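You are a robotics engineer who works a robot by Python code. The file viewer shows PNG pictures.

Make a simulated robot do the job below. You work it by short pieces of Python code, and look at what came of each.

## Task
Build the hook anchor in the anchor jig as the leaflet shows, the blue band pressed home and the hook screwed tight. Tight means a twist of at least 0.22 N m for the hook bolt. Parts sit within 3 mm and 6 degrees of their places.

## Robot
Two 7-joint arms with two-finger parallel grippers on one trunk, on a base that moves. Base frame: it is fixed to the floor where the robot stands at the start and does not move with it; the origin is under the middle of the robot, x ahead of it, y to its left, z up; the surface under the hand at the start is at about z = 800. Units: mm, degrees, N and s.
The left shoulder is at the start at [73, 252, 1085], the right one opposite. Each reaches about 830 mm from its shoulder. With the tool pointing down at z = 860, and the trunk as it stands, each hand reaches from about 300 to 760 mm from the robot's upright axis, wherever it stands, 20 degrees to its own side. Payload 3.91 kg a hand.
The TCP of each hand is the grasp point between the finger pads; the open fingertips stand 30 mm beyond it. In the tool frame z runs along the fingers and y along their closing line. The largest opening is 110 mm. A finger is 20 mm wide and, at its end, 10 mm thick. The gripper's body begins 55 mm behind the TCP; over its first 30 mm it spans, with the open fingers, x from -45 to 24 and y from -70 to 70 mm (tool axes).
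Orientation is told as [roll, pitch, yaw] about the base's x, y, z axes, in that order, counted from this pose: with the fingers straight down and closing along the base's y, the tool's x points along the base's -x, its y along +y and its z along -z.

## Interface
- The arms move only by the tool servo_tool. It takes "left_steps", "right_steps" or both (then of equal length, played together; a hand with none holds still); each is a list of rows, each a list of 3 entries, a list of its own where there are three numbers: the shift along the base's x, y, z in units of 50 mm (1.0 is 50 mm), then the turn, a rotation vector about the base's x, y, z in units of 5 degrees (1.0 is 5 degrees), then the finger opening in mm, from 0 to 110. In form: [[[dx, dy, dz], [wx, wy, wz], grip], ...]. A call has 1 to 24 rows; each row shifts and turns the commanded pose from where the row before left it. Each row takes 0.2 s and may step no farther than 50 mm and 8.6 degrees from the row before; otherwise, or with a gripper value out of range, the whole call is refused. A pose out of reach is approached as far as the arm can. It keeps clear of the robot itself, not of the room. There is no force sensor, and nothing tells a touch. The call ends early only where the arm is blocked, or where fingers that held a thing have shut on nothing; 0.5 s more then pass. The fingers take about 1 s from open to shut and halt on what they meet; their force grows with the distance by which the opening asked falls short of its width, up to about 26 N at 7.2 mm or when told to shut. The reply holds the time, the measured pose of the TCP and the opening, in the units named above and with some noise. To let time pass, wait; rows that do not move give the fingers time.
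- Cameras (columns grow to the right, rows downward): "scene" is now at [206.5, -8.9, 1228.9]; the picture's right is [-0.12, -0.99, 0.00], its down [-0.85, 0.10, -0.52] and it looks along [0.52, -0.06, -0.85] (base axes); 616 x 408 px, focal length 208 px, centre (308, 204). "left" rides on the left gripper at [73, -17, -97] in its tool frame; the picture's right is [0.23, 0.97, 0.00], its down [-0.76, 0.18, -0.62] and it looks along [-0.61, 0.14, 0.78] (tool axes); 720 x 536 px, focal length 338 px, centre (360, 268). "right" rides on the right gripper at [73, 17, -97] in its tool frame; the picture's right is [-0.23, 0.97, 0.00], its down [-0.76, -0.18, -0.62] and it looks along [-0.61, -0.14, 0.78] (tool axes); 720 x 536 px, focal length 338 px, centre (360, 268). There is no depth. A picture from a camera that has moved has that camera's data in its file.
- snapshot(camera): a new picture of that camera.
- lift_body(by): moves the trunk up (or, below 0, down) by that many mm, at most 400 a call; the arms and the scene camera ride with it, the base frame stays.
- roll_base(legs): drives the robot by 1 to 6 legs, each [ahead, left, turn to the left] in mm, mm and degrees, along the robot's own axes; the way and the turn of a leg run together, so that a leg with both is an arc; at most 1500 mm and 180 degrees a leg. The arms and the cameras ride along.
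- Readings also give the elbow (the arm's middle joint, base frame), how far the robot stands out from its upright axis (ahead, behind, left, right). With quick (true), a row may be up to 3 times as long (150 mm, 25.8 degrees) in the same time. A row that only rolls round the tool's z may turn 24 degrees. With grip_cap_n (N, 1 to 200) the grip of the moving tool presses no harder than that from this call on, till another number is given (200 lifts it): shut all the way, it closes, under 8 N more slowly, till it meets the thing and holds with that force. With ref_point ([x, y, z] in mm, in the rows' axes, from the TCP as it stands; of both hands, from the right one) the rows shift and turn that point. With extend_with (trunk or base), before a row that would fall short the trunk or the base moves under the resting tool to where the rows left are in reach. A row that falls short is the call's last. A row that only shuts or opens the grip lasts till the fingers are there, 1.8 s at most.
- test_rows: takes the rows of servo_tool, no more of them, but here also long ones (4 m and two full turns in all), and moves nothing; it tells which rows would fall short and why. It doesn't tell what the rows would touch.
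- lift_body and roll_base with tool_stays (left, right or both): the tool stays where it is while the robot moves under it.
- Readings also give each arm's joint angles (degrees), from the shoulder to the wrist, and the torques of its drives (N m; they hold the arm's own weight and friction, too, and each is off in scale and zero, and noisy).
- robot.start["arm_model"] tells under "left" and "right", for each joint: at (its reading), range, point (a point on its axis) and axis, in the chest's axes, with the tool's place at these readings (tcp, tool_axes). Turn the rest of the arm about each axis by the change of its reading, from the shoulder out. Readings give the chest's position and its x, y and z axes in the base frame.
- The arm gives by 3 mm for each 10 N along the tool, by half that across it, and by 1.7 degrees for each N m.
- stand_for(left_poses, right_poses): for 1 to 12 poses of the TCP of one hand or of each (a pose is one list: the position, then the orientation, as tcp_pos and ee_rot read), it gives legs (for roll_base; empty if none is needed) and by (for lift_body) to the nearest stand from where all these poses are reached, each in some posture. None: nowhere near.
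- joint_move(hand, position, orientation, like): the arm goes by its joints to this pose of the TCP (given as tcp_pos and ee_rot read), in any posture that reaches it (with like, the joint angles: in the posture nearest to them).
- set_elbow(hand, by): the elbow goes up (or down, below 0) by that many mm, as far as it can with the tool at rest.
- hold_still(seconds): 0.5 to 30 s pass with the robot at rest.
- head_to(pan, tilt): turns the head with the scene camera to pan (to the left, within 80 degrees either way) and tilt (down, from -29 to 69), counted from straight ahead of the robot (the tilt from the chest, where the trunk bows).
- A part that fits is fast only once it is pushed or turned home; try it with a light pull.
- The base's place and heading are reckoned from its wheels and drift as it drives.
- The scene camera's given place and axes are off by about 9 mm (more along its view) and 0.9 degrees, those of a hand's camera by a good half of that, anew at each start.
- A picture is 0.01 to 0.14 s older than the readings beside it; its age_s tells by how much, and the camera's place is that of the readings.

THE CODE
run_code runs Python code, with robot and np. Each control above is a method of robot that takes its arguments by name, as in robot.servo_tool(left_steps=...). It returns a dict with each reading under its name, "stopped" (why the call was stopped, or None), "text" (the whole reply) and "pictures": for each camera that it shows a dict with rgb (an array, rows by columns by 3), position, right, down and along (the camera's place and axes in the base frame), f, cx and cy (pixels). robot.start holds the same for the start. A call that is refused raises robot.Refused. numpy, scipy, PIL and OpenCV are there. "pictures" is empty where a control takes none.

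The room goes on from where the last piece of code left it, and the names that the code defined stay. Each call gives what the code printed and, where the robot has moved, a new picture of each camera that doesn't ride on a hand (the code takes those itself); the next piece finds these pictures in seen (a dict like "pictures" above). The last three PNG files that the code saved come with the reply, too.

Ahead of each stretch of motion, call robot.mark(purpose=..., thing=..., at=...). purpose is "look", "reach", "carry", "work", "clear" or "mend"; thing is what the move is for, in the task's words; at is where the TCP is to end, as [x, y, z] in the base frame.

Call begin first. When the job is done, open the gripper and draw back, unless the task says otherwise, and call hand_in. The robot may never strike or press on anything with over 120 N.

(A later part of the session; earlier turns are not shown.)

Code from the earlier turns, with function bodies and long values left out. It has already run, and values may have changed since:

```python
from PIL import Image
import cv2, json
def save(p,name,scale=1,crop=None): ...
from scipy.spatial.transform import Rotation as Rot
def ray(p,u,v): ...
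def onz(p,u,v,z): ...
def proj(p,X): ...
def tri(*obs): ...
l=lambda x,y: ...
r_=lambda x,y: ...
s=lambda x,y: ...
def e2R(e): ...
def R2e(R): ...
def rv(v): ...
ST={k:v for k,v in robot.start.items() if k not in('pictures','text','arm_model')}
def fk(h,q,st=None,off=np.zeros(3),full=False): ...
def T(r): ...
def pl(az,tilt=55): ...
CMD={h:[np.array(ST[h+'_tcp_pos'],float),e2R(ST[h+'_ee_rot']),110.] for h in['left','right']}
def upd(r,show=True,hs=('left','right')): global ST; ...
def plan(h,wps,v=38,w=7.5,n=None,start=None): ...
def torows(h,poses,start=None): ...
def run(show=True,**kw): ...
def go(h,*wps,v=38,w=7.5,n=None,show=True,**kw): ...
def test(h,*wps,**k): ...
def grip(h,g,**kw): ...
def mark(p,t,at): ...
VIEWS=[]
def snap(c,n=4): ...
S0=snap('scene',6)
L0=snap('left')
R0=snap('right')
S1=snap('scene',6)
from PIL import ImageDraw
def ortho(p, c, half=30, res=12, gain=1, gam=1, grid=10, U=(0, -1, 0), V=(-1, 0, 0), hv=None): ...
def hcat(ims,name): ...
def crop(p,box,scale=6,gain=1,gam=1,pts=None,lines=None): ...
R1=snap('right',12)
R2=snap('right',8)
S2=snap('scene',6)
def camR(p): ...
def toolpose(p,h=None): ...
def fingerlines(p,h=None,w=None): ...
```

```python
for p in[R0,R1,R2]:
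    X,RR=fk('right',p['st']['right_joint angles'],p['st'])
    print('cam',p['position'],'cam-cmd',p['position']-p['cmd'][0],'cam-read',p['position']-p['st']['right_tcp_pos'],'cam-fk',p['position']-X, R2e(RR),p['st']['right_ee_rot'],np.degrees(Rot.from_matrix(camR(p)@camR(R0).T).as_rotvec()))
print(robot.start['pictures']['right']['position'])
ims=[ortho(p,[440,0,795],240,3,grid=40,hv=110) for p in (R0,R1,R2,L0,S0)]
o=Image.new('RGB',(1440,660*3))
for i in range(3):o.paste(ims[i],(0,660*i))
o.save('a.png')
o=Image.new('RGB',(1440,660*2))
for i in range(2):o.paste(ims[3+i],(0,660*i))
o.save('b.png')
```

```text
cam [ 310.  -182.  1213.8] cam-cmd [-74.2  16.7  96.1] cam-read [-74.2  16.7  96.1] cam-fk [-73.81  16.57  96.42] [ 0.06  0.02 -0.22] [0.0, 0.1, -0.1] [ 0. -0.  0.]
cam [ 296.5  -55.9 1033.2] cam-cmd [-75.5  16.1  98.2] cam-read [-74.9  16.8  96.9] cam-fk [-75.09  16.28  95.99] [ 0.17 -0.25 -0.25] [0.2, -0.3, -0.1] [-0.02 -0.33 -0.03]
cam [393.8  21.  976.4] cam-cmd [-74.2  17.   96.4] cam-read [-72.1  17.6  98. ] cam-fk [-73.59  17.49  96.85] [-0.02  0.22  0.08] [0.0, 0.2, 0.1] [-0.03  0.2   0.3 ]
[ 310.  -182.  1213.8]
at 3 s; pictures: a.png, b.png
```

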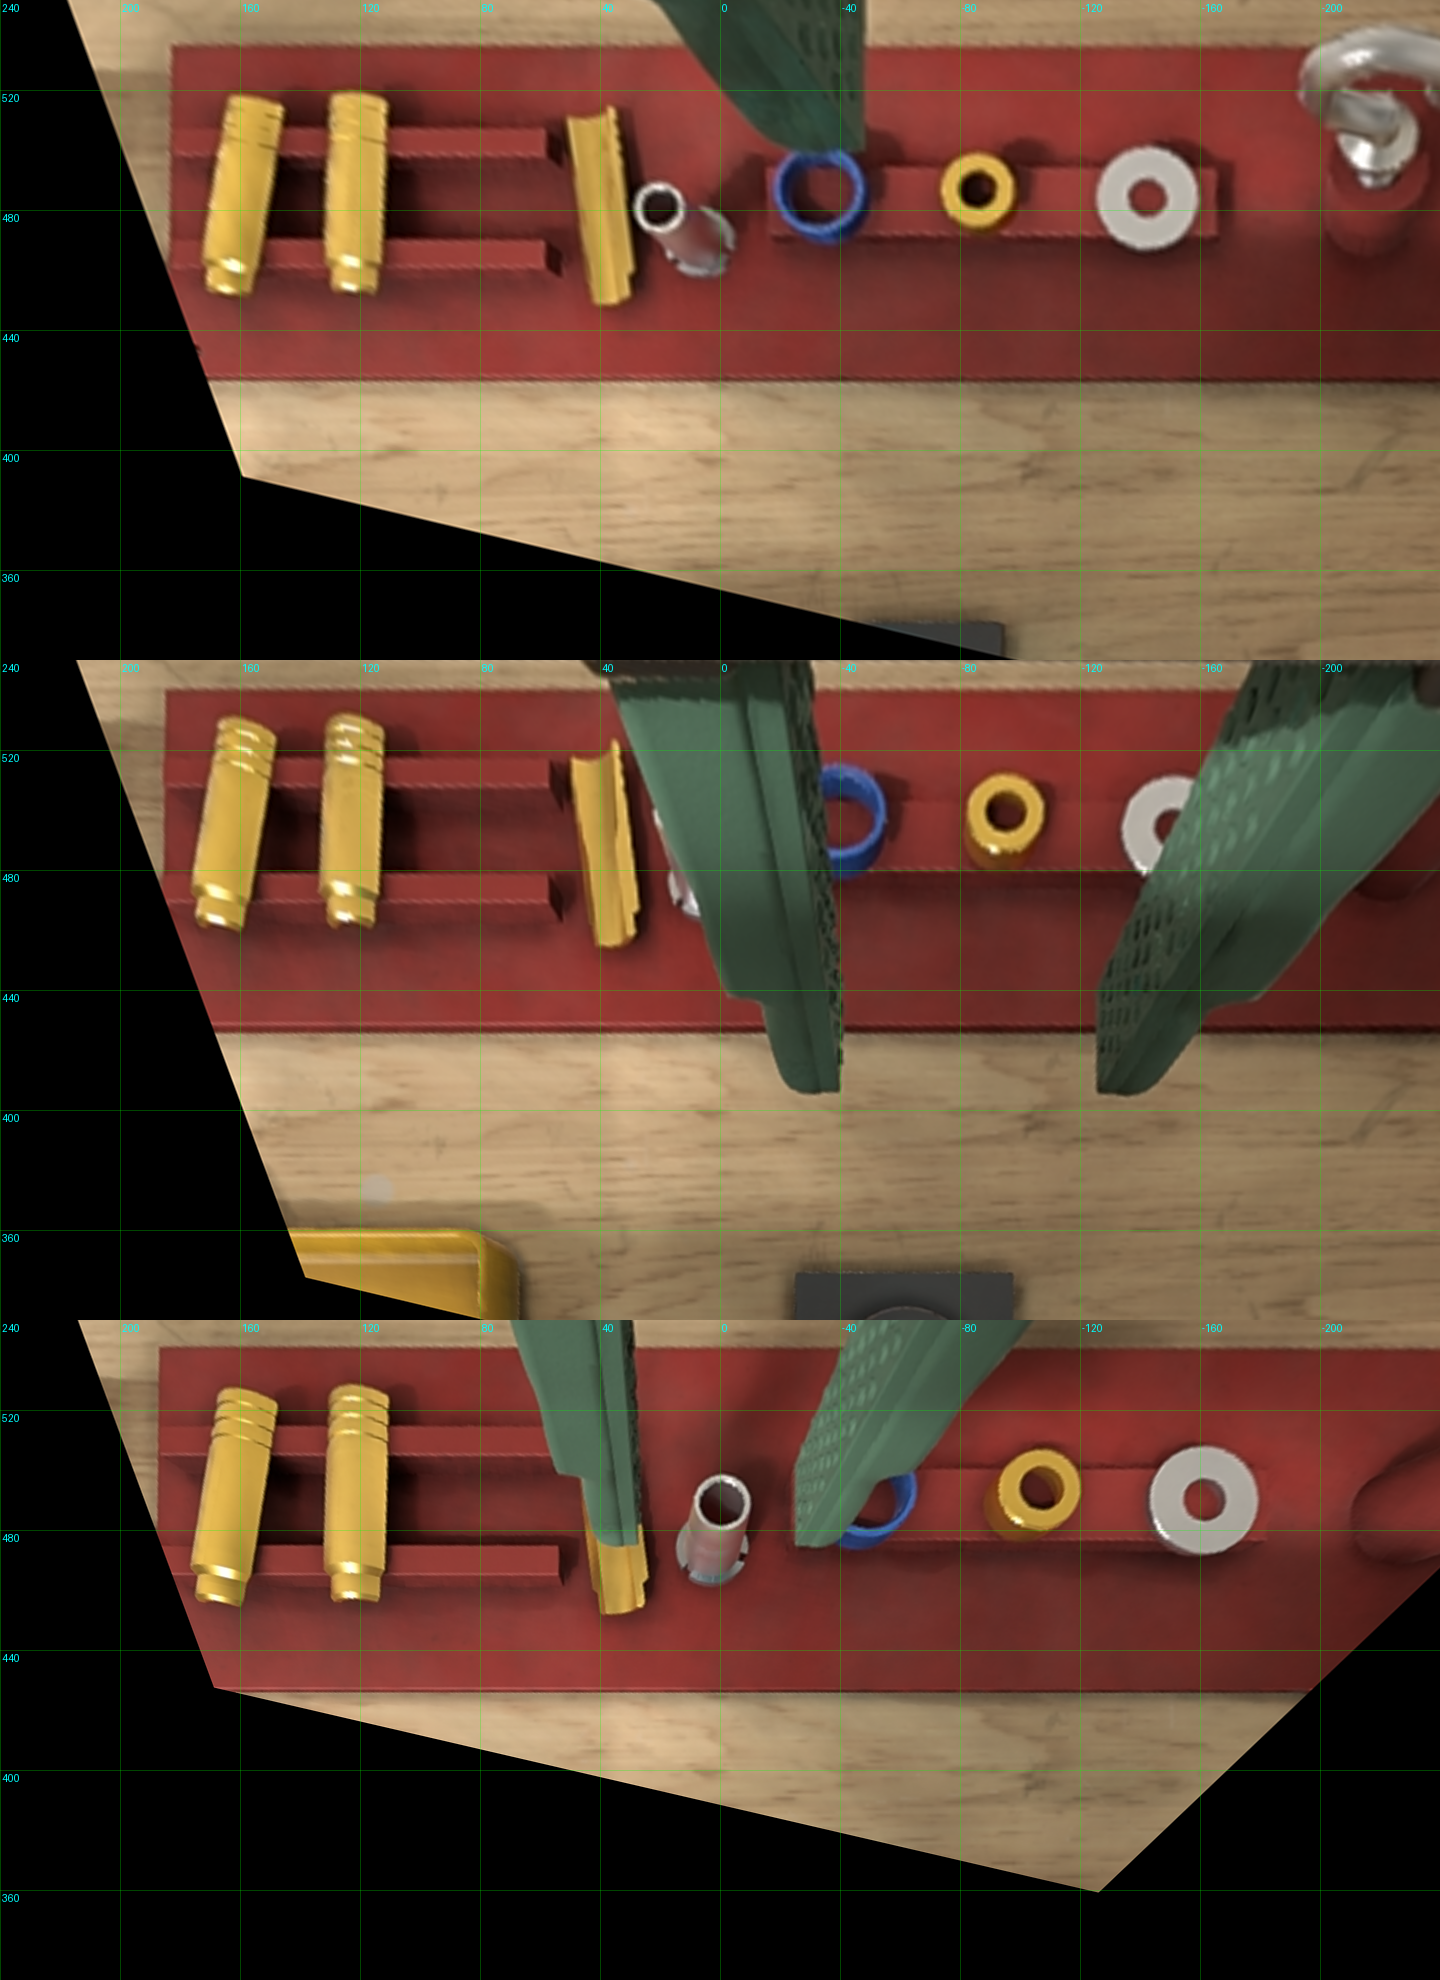

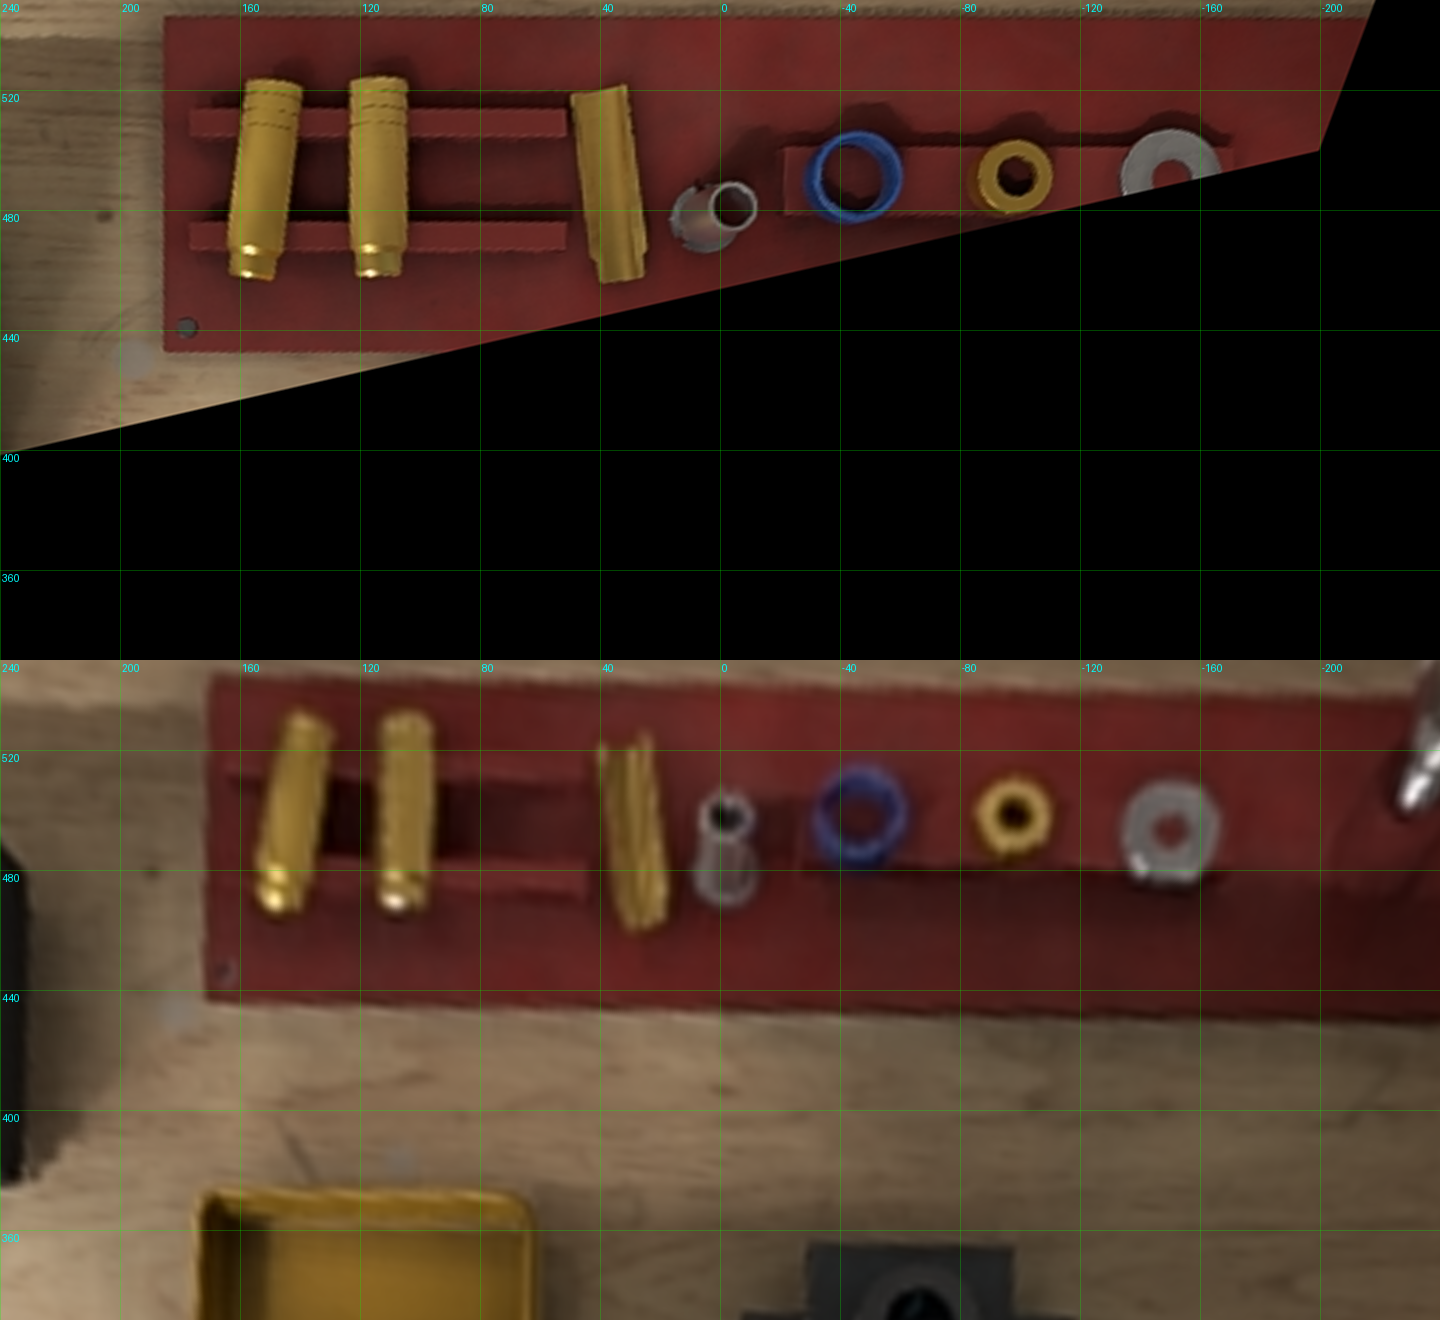

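```python
from scipy.optimize import least_squares
from scipy.ndimage import gaussian_filter, map_coordinates
def nominal(h):
    sg=1 if h=='right' else -1;a=np.radians(13*sg);b=np.radians(38.5)
    rt=np.array([-np.sin(a),np.cos(a),0]);al=np.array([-np.sin(b)*np.cos(a),-np.sin(b)*np.sin(a),np.cos(b)])
    return np.array([75*np.cos(a),75*np.sin(a),-97]),np.array([rt,np.cross(al,rt),al]).T
CAL={'left':np.zeros(6),'right':np.zeros(6),'scene':np.zeros(6)}
def prep(p):
    if 'raw' not in p:
        p['raw']=(np.array(p['position']),Rot.from_matrix(camR(p)).as_matrix());p['dv']=np.zeros(6)
def posed(p,cal,dv):
    t,R=p['raw'];R2_=rv(dv[3:])@R;t=t+dv[:3]
    Rc=R2_@rv(cal[3:]);q=dict(position=t+R2_@cal[:3],right=Rc[:,0],down=Rc[:,1],along=Rc[:,2],f=p['f'],cx=p['cx'],cy=p['cy'])
    if p['cam']!='scene':
        tn,Rn=nominal(p['cam']);Rt=R2_@Rn.T;q['tool']=(t-Rt@tn,Rt)
    return q
def applycal():
    for p in VIEWS: prep(p);p.update(posed(p,CAL[p['cam']],p['dv']))
def intool(h,cal=None):
    cal=CAL[h] if cal is None else cal
    tn,Rn=nominal(h);Rc=Rn@rv(cal[3:]);return dict(position=tn+Rn@cal[:3],right=Rc[:,0],down=Rc[:,1],along=Rc[:,2],f=338.1,cx=360.,cy=268.)
_snap=snap
def snap(c,n=4):
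    p=_snap(c,n);prep(p);p.update(posed(p,CAL[c],p['dv']));return p
applycal()
for p in[R0,R1,R2,L0]:print(p['tool'][0],R2e(p['tool'][1]),p['cmd'][0])
FO=[('right',35.7,-1,1,220+471/5,150+229/5),('right',35.7,-1,-1,220+539/5,150+410/5),('right',35.7,1,1,220+917/5,150+135/5),
('right',109.9,-1,1,130+513/5,190+123/5),('right',109.9,-1,-1,130+607/5,190+295/5),('right',109.9,1,1,480+91/5,130+131/5),('right',109.9,1,-1,480+87/5,130+352/5),
('left',109.8,-1,1,110+644/5,140+157/5),('left',109.8,-1,-1,110+644/5,140+360/5),('left',109.8,1,1,470+151/5,210+85/5),('left',109.8,1,-1,470+53/5,210+256/5),
('right',44.6,-1,1,304,199),('right',44.6,-1,-1,318,235),('right',44.6,1,1,414.5,174.5)]
SO={'right':np.array([(205,789),(405,760),(983,677),(1268,636)])/2,'left':np.array([(266,682),(535,719),(1089,796),(1282,823)])/2}
def opatch(p,c,half,res):
    a=(np.arange(int(2*half*res))+.5)/res-half
    X=np.array(c,float)+a[None,:,None]*np.array([0,-1,0])+a[:,None,None]*np.array([-1,0,0])
    if ((X-p['position'])@p['along']).min()<20: return None
    uv=proj(p,X)-.5;H,W=p['rgb'].shape[:2]
    if uv.min()<1 or uv[...,0].max()>W-2 or uv[...,1].max()>H-2: return None
    return cv2.remap(p['rgb'].astype(np.float32),uv[...,0].astype(np.float32),uv[...,1].astype(np.float32),cv2.INTER_CUBIC)
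def iswood(im):
    r,g,b=[gaussian_filter(im[...,i],1)+1 for i in range(3)];return ((g/r>.7)&(g/r<.93)&(b/g>.6)&(b/g<.9)&(r>50)).mean()>.995
def hp(im,res): g=np.log(im.mean(2).clip(1));return (gaussian_filter(g,.7*res)-gaussian_filter(g,3*res)).astype(np.float32)
def woodmatch(p,q,z,half=12,srch=7,step=18,res=2,thr=.72):
    out=[]
    for x in np.arange(230,660,step):
        for y in np.arange(-420,330,step):
            A=opatch(p,[x,y,z],half,res)
            if A is None or not iswood(A): continue
            B=opatch(q,[x,y,z],half+srch,res)
            if B is None: continue
            m=cv2.matchTemplate(hp(B,res),hp(A,res),cv2.TM_CCOEFF_NORMED);i,j=np.unravel_index(m.argmax(),m.shape)
            if m.max()<thr or i in(0,m.shape[0]-1) or j in(0,m.shape[1]-1) or not iswood(B[i:i+A.shape[0],j:j+A.shape[1]]): continue
            di=.5*(m[i-1,j]-m[i+1,j])/(m[i-1,j]-2*m[i,j]+m[i+1,j]);dj=.5*(m[i,j-1]-m[i,j+1])/(m[i,j-1]-2*m[i,j]+m[i,j+1])
            out.append(np.r_[proj(p,[x,y,z]),proj(q,[x-((i+di)/res-srch),y-((j+dj)/res-srch),z])])
    return np.array(out)
WM=[]
for p,q,sr in[(R0,R1,7),(R1,R2,7),(R0,R2,7),(L0,R0,14),(S0,R0,16),(S0,L0,18),(S0,R1,16)]:
    m=woodmatch(p,q,792,srch=sr,half=12 if p is not S0 else 18);print(p['id'],q['id'],len(m))
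    if len(m):WM.append((p,q,m))
def og(p,x,y): return (p,*proj(p,[550-(y%660)/3,240-x/3,795]))
PT={'yellow':[og(R0,978,189),og(R1,1006,810),og(R2,1040,1489),og(L0,1016,176),og(S0,1014,814)],
'washer':[og(R0,1148,197),og(R2,1204,1499),og(L0,1172,179),og(S0,1170,830)],
'cone':[og(R0,659,207),og(R2,721,1502),og(L0,733,206),og(S0,726,817)],
'blue':[og(R0,820,190),og(L0,858,175),og(S0,861,811)],
'matBL':[og(R0,171,46),og(R1,165,689),og(R2,160,1347),og(L0,164,16),og(S0,210,673)],
'rail1':[og(R0,545,267),og(R1,548,902),og(R2,559,1575),og(L0,566,250)],
'rail1b':[og(R0,545,240),og(R1,548,874),og(R2,558,1546),og(L0,566,222)]}
def rays(q,uv):
    d=q['along']+np.outer((uv[:,0]-q['cx'])/q['f'],q['right'])+np.outer((uv[:,1]-q['cy'])/q['f'],q['down']);return d
def onzs(q,uv,z):
    d=rays(q,uv);return q['position']+d*((z-q['position'][2])/d[:,2])[:,None]
EXTRA=[]
def BA(sp=.3,sr=.05,verbose=True):
    global ZT,PX,GEO
    vs={}
    for p,q,m in WM: vs[p['id']]=p;vs[q['id']]=q
    for k in PT:
        for o in PT[k]: vs[o[0]['id']]=o[0]
    ids=sorted(vs);names=list(PT)
    x0=np.r_[CAL['left'],CAL['right'],CAL['scene'],792,10,24,-70,24,44,np.zeros(6*len(ids)),np.concatenate([tri(*PT[k])[0] for k in names])]
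    def f(x,det=False):
        cal={'left':x[:6],'right':x[6:12],'scene':x[12:18]};z,hw,xs,zs,y1,y2=x[18:24];dv=x[24:24+6*len(ids)].reshape(-1,6);X=x[24+6*len(ids):].reshape(-1,3)
        Q={i:posed(vs[i],cal[vs[i]['cam']],dv[k]) for k,i in enumerate(ids)};res={}
        res['prior']=np.r_[cal['left']/[3,3,4,.4,.4,.4],cal['right']/[3,3,4,.4,.4,.4],cal['scene']/[6,6,9,.7,.7,.7],(hw-10)/.7,(dv/[sp,sp,sp,sr,sr,sr]).ravel()]
        IT={h:intool(h,cal[h]) for h in['left','right']}
        res['fing']=np.concatenate([(proj(IT[h],[sx*hw,sy*w/2,30])-[u,v])/.6 for h,w,sy,sx,u,v in FO])
        res['screw']=np.concatenate([(proj(IT[h],np.array([[xs,y,zs] for y in(-y2,-y1,y1,y2)]))-SO[h]).ravel()/.8 for h in SO])
        for p,q,m in WM:
            res['w%d_%d'%(p['id'],q['id'])]=((onzs(Q[p['id']],m[:,:2],z)-onzs(Q[q['id']],m[:,2:],z))[:,:2]/([.3,.5] if 'scene' not in(p['cam'],q['cam']) else [1,1.5])).ravel()
        for k,n in enumerate(names): res[n]=np.concatenate([(proj(Q[p['id']],X[k])-[u,v])/.4 for p,u,v in PT[n]])
        if det: return res,cal,dv,X
        return np.concatenate(list(res.values()))
    so=least_squares(f,x0,loss='soft_l1',max_nfev=60);so=least_squares(f,so.x,loss='cauchy',f_scale=2,max_nfev=40);res,cal,dv,X=f(so.x,True)
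    sd=np.sqrt(np.diag(np.linalg.pinv(so.jac.T@so.jac)))
    CAL.update({k:v.copy() for k,v in cal.items()});ZT=so.x[18];GEO=so.x[18:24];PX=dict(zip(names,X))
    for k,i in enumerate(ids): vs[i]['dv']=dv[k].copy()
    applycal()
    if verbose:
        print(CAL,'\nsd',sd[:24],'\ngeo',GEO);print({k:round(float(np.median(abs(v))),2) for k,v in res.items()});print(dict(zip(ids,dv)));print(PX);print(res['fing'],res['screw'])
BA()
```

```text
[ 382.88 -199.13 1116.7 ] [ 0.12  0.05 -0.36] [ 384.2 -198.7 1117.7]
[369.93 -73.09 936.53] [ 0.1  -0.28 -0.38] [372. -72. 935.]
[466.43   4.2  879.05] [ 0.08  0.26 -0.05] [468.   4. 880.]
[ 496.63  143.52 1099.23] [-0.03 -0.03 -0.  ] [ 495.2  142.3 1100.2]
2 5 85
5 6 2
2 6 6
1 2 26
0 2 77
0 1 4
0 5 52
{'left': array([-3.78,  1.22,  2.23,  0.48, -0.34, -0.07]), 'right': array([-1.48,  4.07,  4.36, -0.46,  0.11,  0.17]), 'scene': array([ -0.36,   1.1 , -15.07,   0.35,  -0.22,  -0.67])} 
sd [0.28 0.25 0.31 0.1  0.1  0.07 0.17 0.21 0.31 0.07 0.07 0.06 1.05 1.35 0.71 0.15 0.12 0.09 0.61 0.11 0.44 0.4  0.23 0.39] 
geo [796.69   9.33  22.45 -62.14  24.76  45.12]
{'prior': 0.5, 'fing': 0.78, 'screw': 0.28, 'w2_5': 0.15, 'w5_6': 0.22, 'w2_6': 0.3, 'w1_2': 0.4, 'w0_2': 0.14, 'w0_1': 0.12, 'w0_5': 0.17, 'yellow': 0.2, 'washer': 0.17, 'cone': 0.16, 'blue': 0.28, 'matBL': 0.28, 'rail1': 0.29, 'rail1b': 0.16}
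{0: array([-0.01,  0.  ,  0.01, -0.  , -0.  ,  0.  ]), 1: array([-0.25, -0.32,  0.23, -0.05,  0.02, -0.02]), 2: array([ 0.13,  0.11,  0.4 ,  0.07, -0.05,  0.04]), 5: array([ 0.25,  1.25, -0.42,  0.01, -0.01, -0.01]), 6: array([-0.12, -0.09, -0.23, -0.05,  0.05, -0.02])}
{'yellow': array([486.97, -92.75, 818.42]), 'washer': array([ 486.84, -145.86,  812.71]), 'cone': array([475.76,   1.25, 832.25]), 'blue': array([487.22, -42.74, 818.15]), 'matBL': array([541.78, 176.91, 802.54]), 'rail1': array([464.69,  47.72, 812.11]), 'rail1b': array([473.52,  47.92, 811.97])}
[ 1.56  0.31  0.47  2.29 -2.91  0.33 -1.68 -0.79 -1.88 -0.12  0.84 -0.14  0.26 -1.5   0.91  0.65  0.35  2.3  -0.53 -0.25  0.57 -0.93  1.31 -1.28
  0.78  0.5  -2.67  0.42] [-0.31  0.28  0.03  0.28  0.1  -0.08 -0.35 -0.15  0.23 -0.76 -0.29 -0.27 -0.67  0.33  0.28  0.58]
at 3 s; pictures: none, as the robot has not moved
```

```python
for i in range(3):
    r=robot.hold_still(seconds=.5);upd(r,False)
    a=snap('right',1);b=snap('left',1)
    print(ST['right_tcp_pos'],ST['right_ee_rot'],a['tool'][0],R2e(a['tool'][1]),'|',ST['left_tcp_pos'],b['tool'][0],R2e(b['tool'][1]),ST['right_joint angles'],ST['right_joint torques'],ST['chest position'],ST['right_elbow'],fk('right',ST['right_joint angles'])[0])
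```

```text
[465.9, 3.1, 878.2] [0.1, 0.1, 0.0] [466.37   3.9  878.84] [ 0.16  0.17 -0.08] | [494.8, 140.7, 1099.9] [ 496.54  143.53 1099.24] [-0.03 -0.03 -0.  ] [121.2, 13.2, -93.1, 97.0, -89.9, 86.9, -96.2] [18.48, 0.65, 9.14, -0.12, 0.03, 0.08, -0.02] [57.0, 0.1, 1095.6] [404.7, -300.0, 1078.4] [467.65   3.23 879.55]
[465.8, 3.1, 878.2] [0.1, 0.1, 0.0] [466.36   3.79 878.93] [ 0.16  0.17 -0.09] | [494.8, 140.8, 1099.9] [ 496.63  143.53 1099.23] [-0.03 -0.03  0.01] [121.2, 13.2, -93.1, 97.0, -89.9, 86.9, -96.2] [18.64, 0.47, 9.08, -0.13, 0.01, 0.08, -0.06] [57.0, 0.1, 1095.6] [404.7, -300.0, 1078.4] [467.65   3.23 879.55]
[465.9, 3.0, 878.3] [0.1, 0.1, 0.0] [466.36   3.78 878.93] [ 0.16  0.17 -0.1 ] | [494.8, 140.8, 1099.9] [ 496.63  143.63 1099.23] [-0.03 -0.03  0.  ] [121.2, 13.2, -93.1, 97.0, -89.9, 86.9, -96.2] [18.59, 0.09, 9.08, -0.25, 0.02, 0.04, -0.05] [57.0, 0.1, 1095.6] [404.7, -300.0, 1078.4] [467.65   3.23 879.55]
at 5 s; pictures: scene
```

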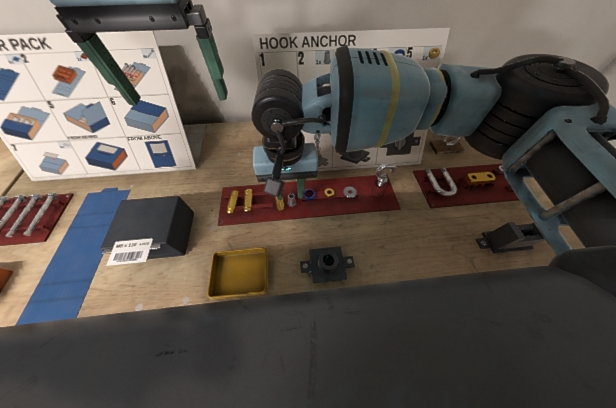

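```python
def BA(sp=.5,sr=.07,verbose=True):
    global ZT,PX,GEO
    vs={}
    for p,q,m in WM: vs[p['id']]=p;vs[q['id']]=q
    for k in PT:
        for o in PT[k]: vs[o[0]['id']]=o[0]
    ids=sorted(vs);names=list(PT);n0=25
    x0=np.r_[CAL['left'],CAL['right'],CAL['scene'],797,10,24,-62,24,44,0,np.concatenate([vs[i]['dv'] for i in ids]),np.concatenate([tri(*PT[k])[0] for k in names])]
    def f(x,det=False):
        cal={'left':x[:6],'right':x[6:12],'scene':x[12:18]};z,hw,xs,zs,y1,y2,po=x[18:n0];dv=x[n0:n0+6*len(ids)].reshape(-1,6);X=x[n0+6*len(ids):].reshape(-1,3)
        Q={i:posed(vs[i],cal[vs[i]['cam']],dv[k]) for k,i in enumerate(ids)};res={}
        res['prior']=np.r_[cal['left']/[3,3,4,.4,.4,.4],cal['right']/[3,3,4,.4,.4,.4],cal['scene']/[6,6,9,.7,.7,.7],(hw-10)/.7,po/.5,(dv/[sp,sp,sp,sr,sr,sr]).ravel()]
        IT={h:intool(h,cal[h]) for h in['left','right']}
        res['fing']=np.concatenate([(proj(IT[h],[sx*hw,sy*(w/2+po),30])-[u,v])/.6 for h,w,sy,sx,u,v in FO])
        res['screw']=np.concatenate([(proj(IT[h],np.array([[xs,y,zs] for y in(-y2,-y1,y1,y2)]))-SO[h]).ravel()/.8 for h in SO])
        for p,q,m in WM:
            res['w%d_%d'%(p['id'],q['id'])]=((onzs(Q[p['id']],m[:,:2],z)-onzs(Q[q['id']],m[:,2:],z))[:,:2]/([.2,.35] if 'scene' not in(p['cam'],q['cam']) else [1,1.5])).ravel()
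        for k,n in enumerate(names): res[n]=np.concatenate([(proj(Q[p['id']],X[k])-[u,v])/.3 for p,u,v in PT[n]])
        if det: return res,cal,dv,X
        return np.concatenate(list(res.values()))
    so=least_squares(f,x0,loss='soft_l1',f_scale=2,max_nfev=40,x_scale='jac');res,cal,dv,X=f(so.x,True)
    sd=np.sqrt(np.diag(np.linalg.pinv(so.jac.T@so.jac)))
    CAL.update({k:v.copy() for k,v in cal.items()});ZT=so.x[18];GEO=so.x[18:n0];PX=dict(zip(names,X))
    for k,i in enumerate(ids): vs[i]['dv']=dv[k].copy()
    applycal()
    if verbose:
        print(CAL,'\nsd',sd[:n0],'\ngeo',GEO);print({k:round(float(np.median(abs(v))),2) for k,v in res.items()});print(dict(zip(ids,dv)));print(PX);print(res['fing'],res['screw'])
for p,q in[(R1,R2),(R0,R2)]:
    m=woodmatch(p,q,ZT,srch=3,half=7,step=9,res=3);print(len(m));WM=[w for w in WM if not(w[0] is p and w[1] is q)]+[(p,q,m)]
BA()
c=PX['cone']
hcat([ortho(R2,[c[0],c[1],c[2]],18,14,grid=5),ortho(R2,[c[0],c[1],803],18,14,grid=5),ortho(L0,[c[0],c[1],803],18,14,grid=5)],'a.png')
print(tri((R1,*proj(R1,[309.3,-61.1,830])),(S1,328.25,259.5)))
```

```text
50
112
{'left': array([-3.86,  1.3 ,  0.02,  0.35, -0.31, -0.11]), 'right': array([-1.52,  4.26,  2.1 , -0.53,  0.06,  0.15]), 'scene': array([ -0.52,   1.5 , -16.92,   0.44,  -0.16,  -0.69])} 
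sd [0.24 0.24 0.59 0.1  0.09 0.07 0.16 0.19 0.59 0.05 0.06 0.06 1.1  1.36 0.97 0.15 0.12 0.1  0.86 0.1  0.38 0.49 0.2  0.35 0.18] 
geo [798.86   9.45  23.03 -63.62  25.1   45.73   0.75]
{'prior': 0.62, 'fing': 0.52, 'screw': 0.16, 'w2_5': 0.22, 'w1_2': 0.49, 'w0_2': 0.14, 'w0_1': 0.13, 'w0_5': 0.18, 'w5_6': 0.3, 'w2_6': 0.44, 'yellow': 0.2, 'washer': 0.19, 'cone': 0.16, 'blue': 0.37, 'matBL': 0.42, 'rail1': 0.26, 'rail1b': 0.17}
{0: array([-0.03,  0.01,  0.03, -0.  , -0.  ,  0.01]), 1: array([-0.75, -0.7 ,  0.35, -0.05,  0.03, -0.03]), 2: array([ 0.01,  0.33,  0.45,  0.05, -0.07,  0.06]), 5: array([ 0.49,  0.91, -0.54,  0.03, -0.02,  0.01]), 6: array([ 0.19, -0.46, -0.31, -0.05,  0.06, -0.04])}
{'yellow': array([486.01, -92.94, 820.76]), 'washer': array([ 485.92, -146.04,  815.01]), 'cone': array([474.71,   0.95, 834.66]), 'blue': array([486.22, -43.02, 820.59]), 'matBL': array([540.86, 176.38, 804.58]), 'rail1': array([463.71,  47.28, 814.44]), 'rail1b': array([472.52,  47.48, 814.3 ])}
[ 0.35  0.79 -0.69  2.5  -0.37  0.04 -0.62 -0.85 -0.94 -0.38  1.03  0.14  0.42 -1.45  0.98  0.3   0.39  1.78 -1.14 -0.42 -0.03 -1.31  0.39 -0.87
 -0.12  0.64 -0.4   0.2 ] [-0.   -0.1   0.1   0.04  0.13 -0.04 -0.22  0.02  0.16 -0.72 -0.15 -0.19 -0.39  0.47  0.38  0.71]
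(array([308.59, -59.64, 858.85]), [1.1, 1.1])
at 5 s; pictures: a.png
```

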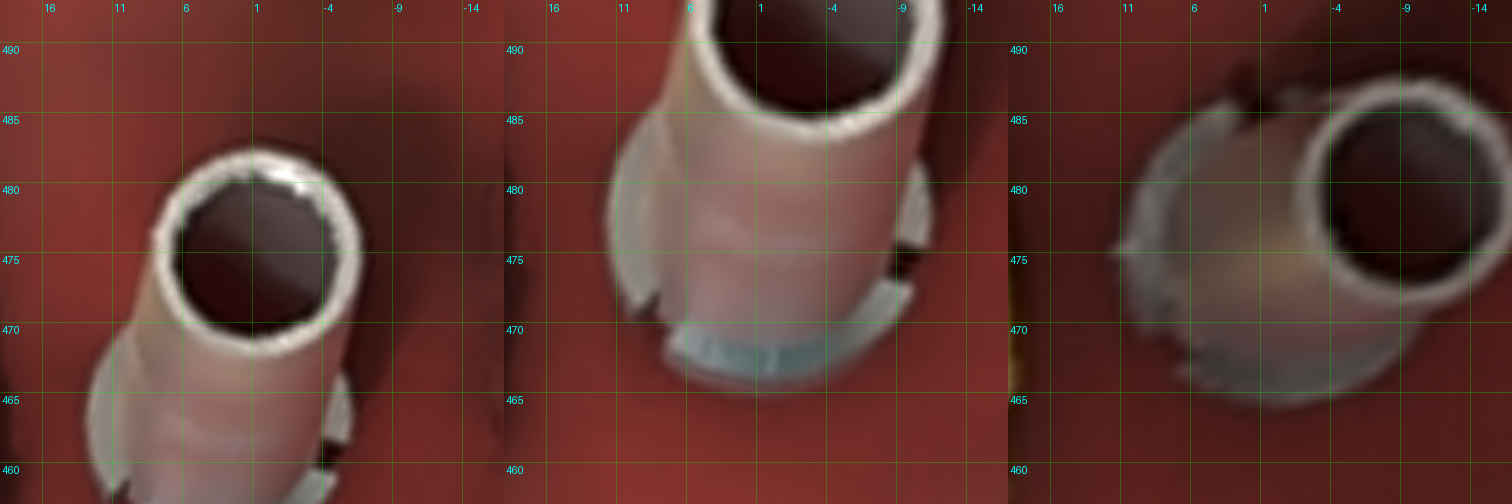

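```python
def tool(h):
    p=snap(h,1);VIEWS.pop();return p['tool']
def offs(h):
    t,R=tool(h);return CMD[h][0]-t,CMD[h][1]@R.T
def circ(p,c,r,z=None,band=1.2,sign=0,ang=None,ch=None,it=3,fixr=False):
    c=np.array(c,float);A=np.radians(np.arange(0,360,5.) if ang is None else np.array(ang,float))
    g=p['rgb'].mean(2) if ch is None else p['rgb']@np.array(ch,float)
    for k in range(it):
        rr=np.linspace(r-band,r+band,49);D=np.stack([np.cos(A),np.sin(A),0*A],1)
        uv=proj(p,c+D[:,None,:]*rr[None,:,None])-.5
        ok=(uv.min((1,2))>0)&(uv[...,0].max(1)<g.shape[1]-1)
        I=map_coordinates(g,[uv[...,1],uv[...,0]],order=3,mode='nearest');G=np.gradient(gaussian_filter(I,(0,1.5)),axis=1)
        G=abs(G) if sign==0 else G*sign
        E=(c+D*rr[G.argmax(1)][:,None])[ok]
        so=least_squares(lambda x:np.linalg.norm(E[:,:2]-x[:2],axis=1)-(r if fixr else x[2]),[c[0],c[1],r],loss='cauchy',f_scale=.15)
        c[:2]=so.x[:2];r=r if fixr else so.x[2]
    return c,r,float(np.median(abs(so.fun)))
c,r,e=circ(R2,PX['cone'],7.3,sign=-1);print(c,r,e)
tgt=np.array([c[0],c[1],c[2]+23]);d=tgt-R2['tool'][0]
mark('reach','cone nut',tgt)
go('right',(CMD['right'][0]+d,[0,0,12],26),n=3)
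R3=snap('right');print(R3['tool'][0],R2e(R3['tool'][1]),circ(R3,PX['cone'],7.3,sign=-1))
crop(R3,(220,150,520,350),5,gain=1.3,lines=fingerlines(R3)).save('a.png')
```

```text
[474.59   0.55 834.66] 7.30335724998293 0.04953505515904366
t 6.1 stopped None chest [57.1, 0.1, 1095.6]
right [476.0, 0.5, 858.9] [0.0, -0.1, 12.0] w 24.6 | cmd [476.08   0.94 858.97] [ 0.  0. 12.] 
   q [119.5, 13.1, -94.4, 95.3, -92.0, 85.4, -109.6] tq [19.28, 0.52, 9.06, 0.35, -0.06, 0.06, -0.01]
[474.67   0.88 859.8 ] [-0.   -0.23 11.78] (array([474.73,   0.65, 834.66]), np.float64(7.35735068243084), 0.04968043470137706)
at 6 s; pictures: scene, a.png
```

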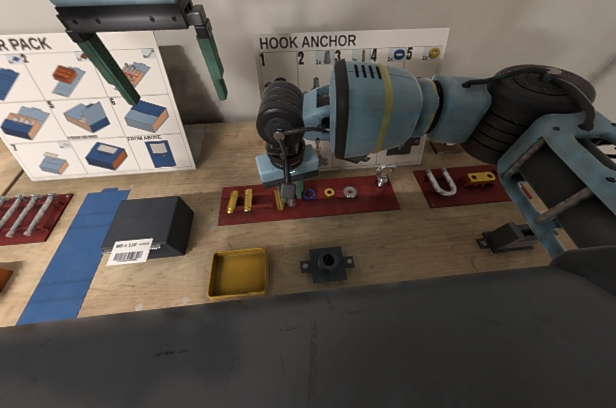

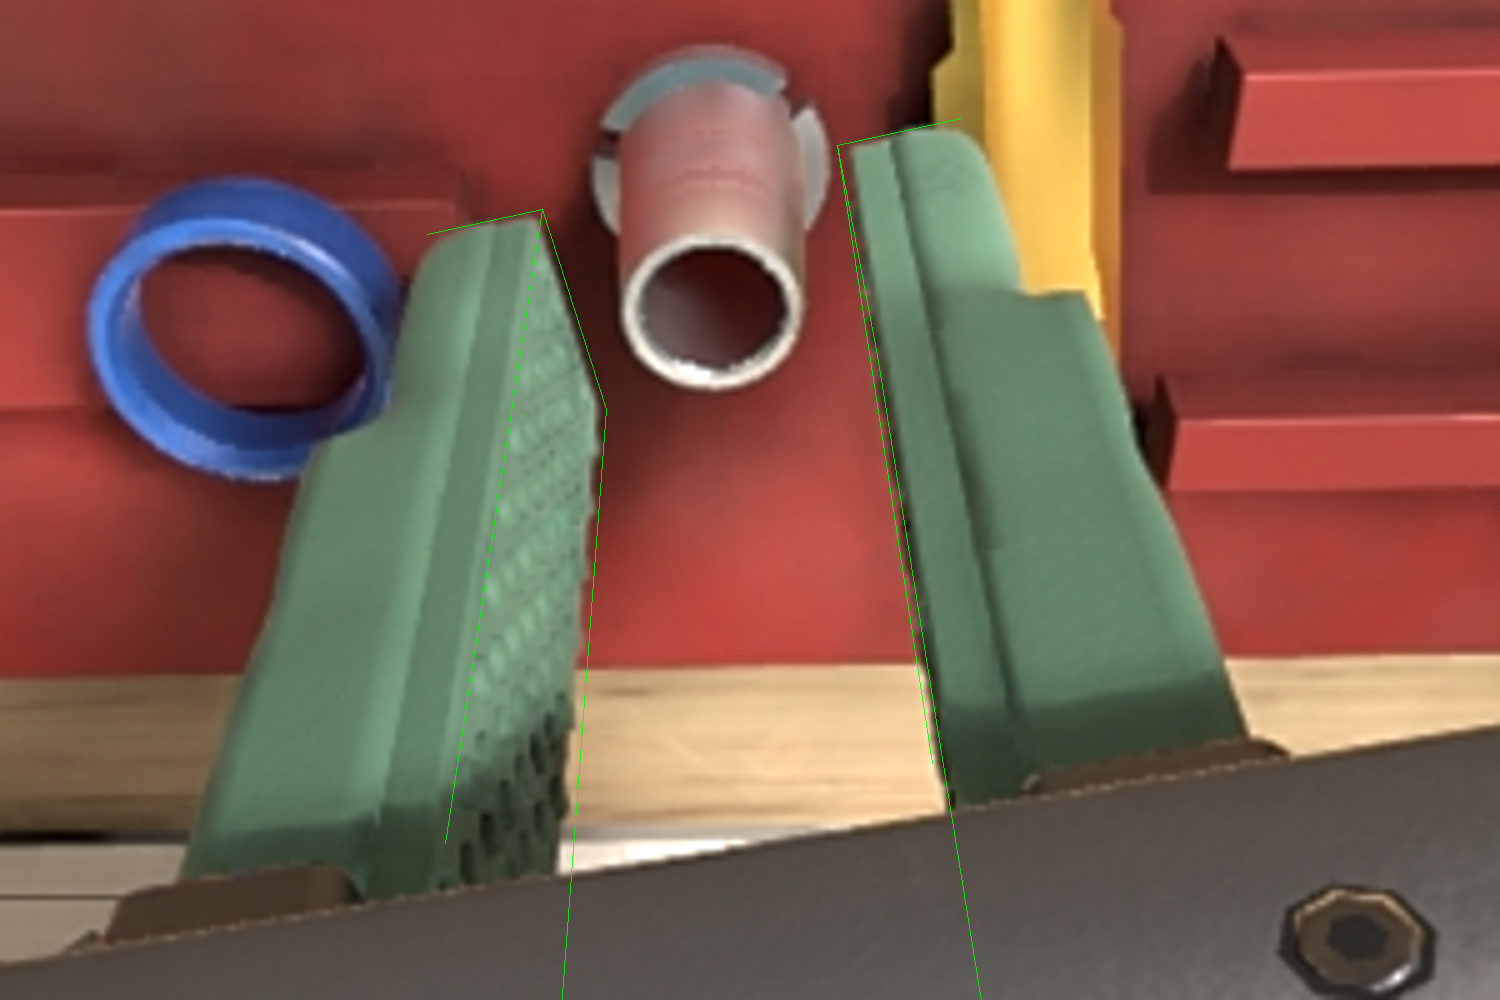

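```python
print(circ(R1,onz(R1,354.5,27,837),19.3,band=1,sign=-1))
jc=circ(R1,onz(R1,354.5,27,837),19.3,band=1,sign=-1)[0]
p0=CMD['right'][0]+[0,0,-2.5]
run(right=[(p0,CMD['right'][1],26),(p0,CMD['right'][1],0)],grip_cap_n=18)
R4=snap('right')
mark('carry','cone nut',[jc[0],jc[1],905])
if ST['right_gripper_width']>10:
    go('right',(p0+[-3,-1,30],[0,0,12]),([jc[0]+50,jc[1]+18,912],[0,0,2]),([jc[0]+1.5,jc[1],908],[0,0,0]),v=32)
R5=snap('right',8);print(R5['tool'][0],R2e(R5['tool'][1]))
save(R5,'r.png',2)
hcat([crop(R4,(290,130,440,280),5,gain=1.3),crop(R5,(290,100,440,250),5,gain=2,gam=.8)],'a.png')
```

```text
(array([315.25, -62.5 , 837.  ]), np.float64(19.28592617538137), 0.038834266207434354)
t 6.8 stopped None chest [57.0, 0.1, 1095.6]
right [475.8, 0.6, 856.2] [-0.1, -0.1, 11.9] w 15.2 | cmd [476.08   0.94 856.47] [ 0.  0. 12.] 
   q [119.3, 13.1, -94.6, 95.3, -92.2, 85.2, -109.6] tq [18.47, -0.21, 8.72, 0.16, 0.09, 0.09, -0.03]
t 8.2 stopped stopped in row 4 (right hand): the held thing left the tool; the commanded pose is now the measured one chest [57.4, 0.2, 1095.3]
right [420.6, -21.2, 905.9] [-0.1, 0.0, 6.0] w 0.0 | cmd [316.75 -62.5  908.  ] [0. 0. 0.] 
   q [124.2, 18.5, -91.5, 110.1, -87.1, 88.5, -94.5] tq [17.72, 0.17, 8.75, -0.7, 0.08, 0.15, -0.08]
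t: 8.2
left_tcp_pos: [495.1, 140.9, 1099.7]
left_ee_rot: [-0.1, 0.0, 0.0]
left_gripper_width: 109.8
left_joint angles: [138.8, 30.7, -78.8, 93.6, 107.6, -108.7, 67.4]
left_joint torques: [19.16, -0.12, 8.11, -2.23, 0.07, 0.03, -0.11]
left_elbow: [358.7, 398.7, 1181.2]
right_tcp_pos: [420.6, -21.2, 905.9]
right_ee_rot: [-0.1, 0.0, 6.0]
right_gripper_width: 0.0
right_joint angles: [124.2, 18.5, -91.5, 110.1, -87.1, 88.5, -94.5]
right_joint torques: [17.72, 0.17, 8.75, -0.7, 0.08, 0.15, -0.08]
right_elbow: [394.4, -331.4, 1102.0]
right joints allow a turn about the tool's z of: [270.0, -70.0]
trunk travel left (down, up): [-348.0, 166.0]
robot x, y, heading: [-2.1, -0.3, -0.0]
stands out: [544.0, 306.0, 468.0, 383.0]
chest position: [57.4, 0.2, 1095.3]
chest axes: [[0.8583, 0.0, -0.5131], [0.0, 1.0, -0.0001], [0.5131, 0.0001, 0.8583]]
head pan, tilt: [-6.8, 58.5]
stopped in row 4 (right hand): the held thing left the tool; the commanded pose is now the measured one
!! t: 8.2
left_tcp_pos: [495.1, 140.9, 1099.7]
left_ee_rot: [-0.1, 0.0, 0.0]
left_gripper_width: 109.8
left_joint angles: [138.8, 30.7, -78.8, 93.6, 107.6, -108.7, 67.4]
left_joint torques: [19.16, -0.12, 8.11, -2.23, 0.07, 0.03, -0.11]
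left_elbow: [358.7, 398.7, 1181.2]
right_tcp_pos: [420.6, -21.2, 905.9]
right_ee_rot: [-0.1, 0.0, 6.0]
right_gripper_width: 0.0
right_joint angles: [124.2, 18.5, -91.5, 110.1, -87.1, 88.5, -94.5]
right_joint torques: [17.72, 0.17, 8.75, -0.7, 0.08, 0.15, -0.08]
right_elbow: [394.4, -331.4, 1102.0]
right joints allow a turn about the tool's z of: [270.0, -70.0]
trunk travel left (down, up): [-348.0, 166.0]
robot x, y, heading: [-2.1, -0.3, -0.0]
stands out: [544.0, 306.0, 468.0, 383.0]
chest position: [57.4, 0.2, 1095.3]
chest axes: [[0.8583, 0.0, -0.5131], [0.0, 1.0, -0.0001], [0.5131, 0.0001, 0.8583]]
head pan, tilt: [-6.8, 58.5]
stopped in row 4 (right hand): the held thing left the tool; the commanded pose is now the measured one
[419.18 -23.21 907.17] [-0.17 -0.01  5.94]
at 8 s; pictures: scene, r.png, a.png
```

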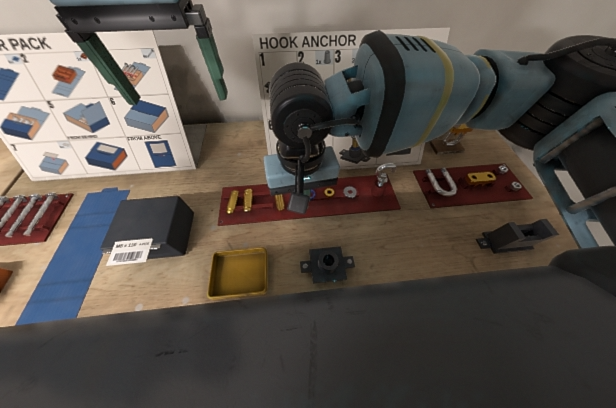

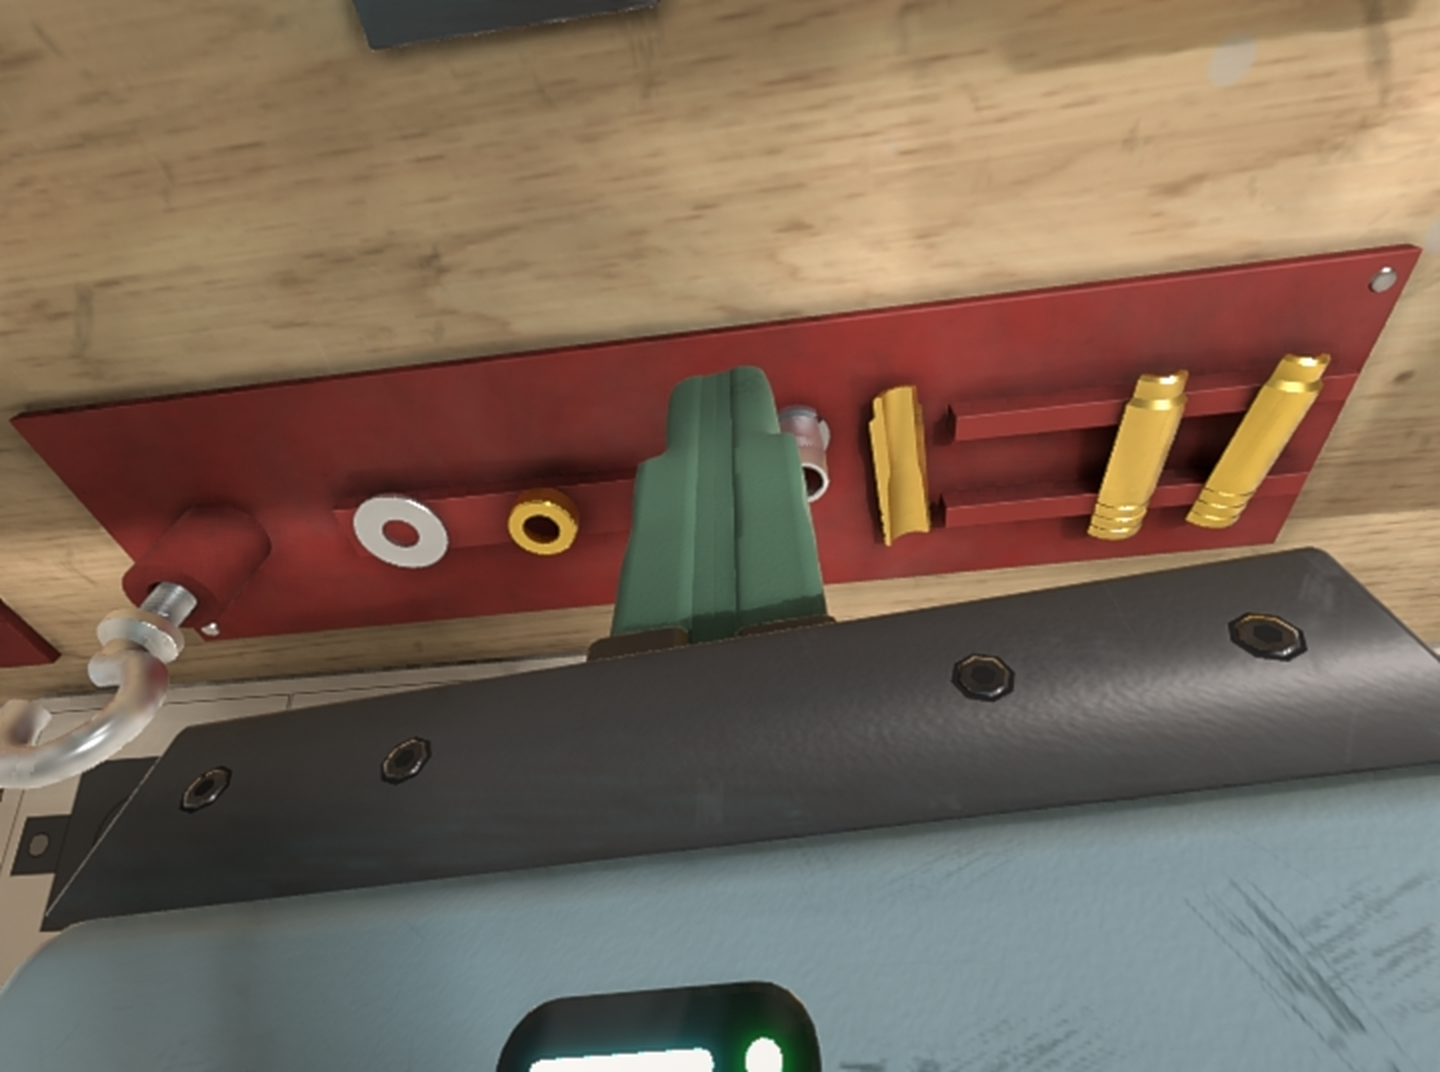

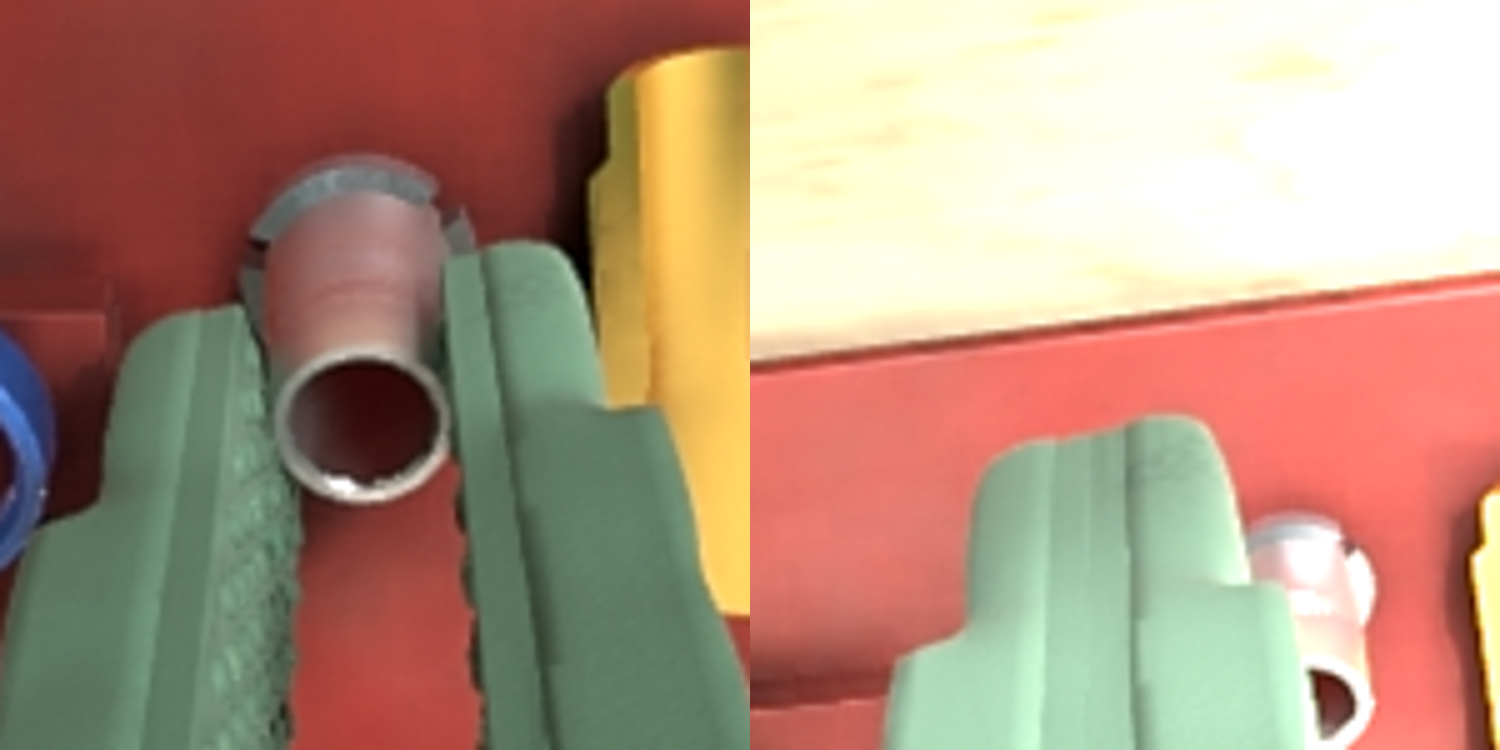

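```python
def resync(h):
    t,R=tool(h);CMD[h][0]=t.copy();CMD[h][1]=R.copy()
def run(show=True,**kw):
    ps={h:list(kw.pop(h)) for h in['left','right'] if h in kw}
    N=max(len(v) for v in ps.values())
    for h in ps: ps[h]+= [ps[h][-1]]*(N-len(ps[h]))
    k=int(np.ceil(N/24)); m=int(np.ceil(N/k))
    for i in range(0,N,m):
        r=robot.servo_tool(**{h+'_steps':torows(h,ps[h][i:i+m]) for h in ps},**kw)
        for h in ps: CMD[h]=list(ps[h][i:i+m][-1])
        extra=r['text'].split('head pan, tilt')[-1].split('\n')[1:]
        bad=r['stopped'] or 'short' in r['text']
        upd(r,bad or (show and i+m>=N),tuple(ps))
        if extra: print('!!',extra)
        if bad:
            for h in ps: resync(h)
            break
    return r
resync('right')
mark('mend','cone nut',[474.6,.6,872])
go('right',([474.6,.6,872],[0,0,12],28))
R6=snap('right');print(R6['tool'][0],R2e(R6['tool'][1]),circ(R6,PX['cone'],7.3,sign=-1,band=2))
c=circ(R6,PX['cone'],7.3,sign=-1,band=2)[0]
hcat([crop(R6,(290,130,440,280),5,gain=1.3),ortho(R6,[c[0],c[1],807.5],18,20,grid=5)],'a.png')
print(R4['tool'][0],circ(R4,PX['cone'],7.3,sign=-1))
```

```text
t 9.2 stopped None chest [57.0, -0.1, 1095.4]
right [476.2, 1.8, 872.4] [0.4, 0.2, 12.1] w 28.0 | cmd [474.6   0.6 872. ] [ 0.  0. 12.] 
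   q [120.5, 13.1, -93.4, 95.0, -90.3, 86.4, -110.2] tq [19.17, -0.31, 8.73, 0.3, 0.02, -0.02, -0.03]
[473.93   0.93 872.42] [ 0.33  0.14 11.96] (array([475.31,   1.53, 834.66]), np.float64(8.262015035660959), 0.7620428267439427)
[474.64   0.23 856.65] (array([474.18,  -0.02, 834.66]), np.float64(7.248025201944404), 0.06067117830649593)
at 9 s; pictures: scene, a.png
```

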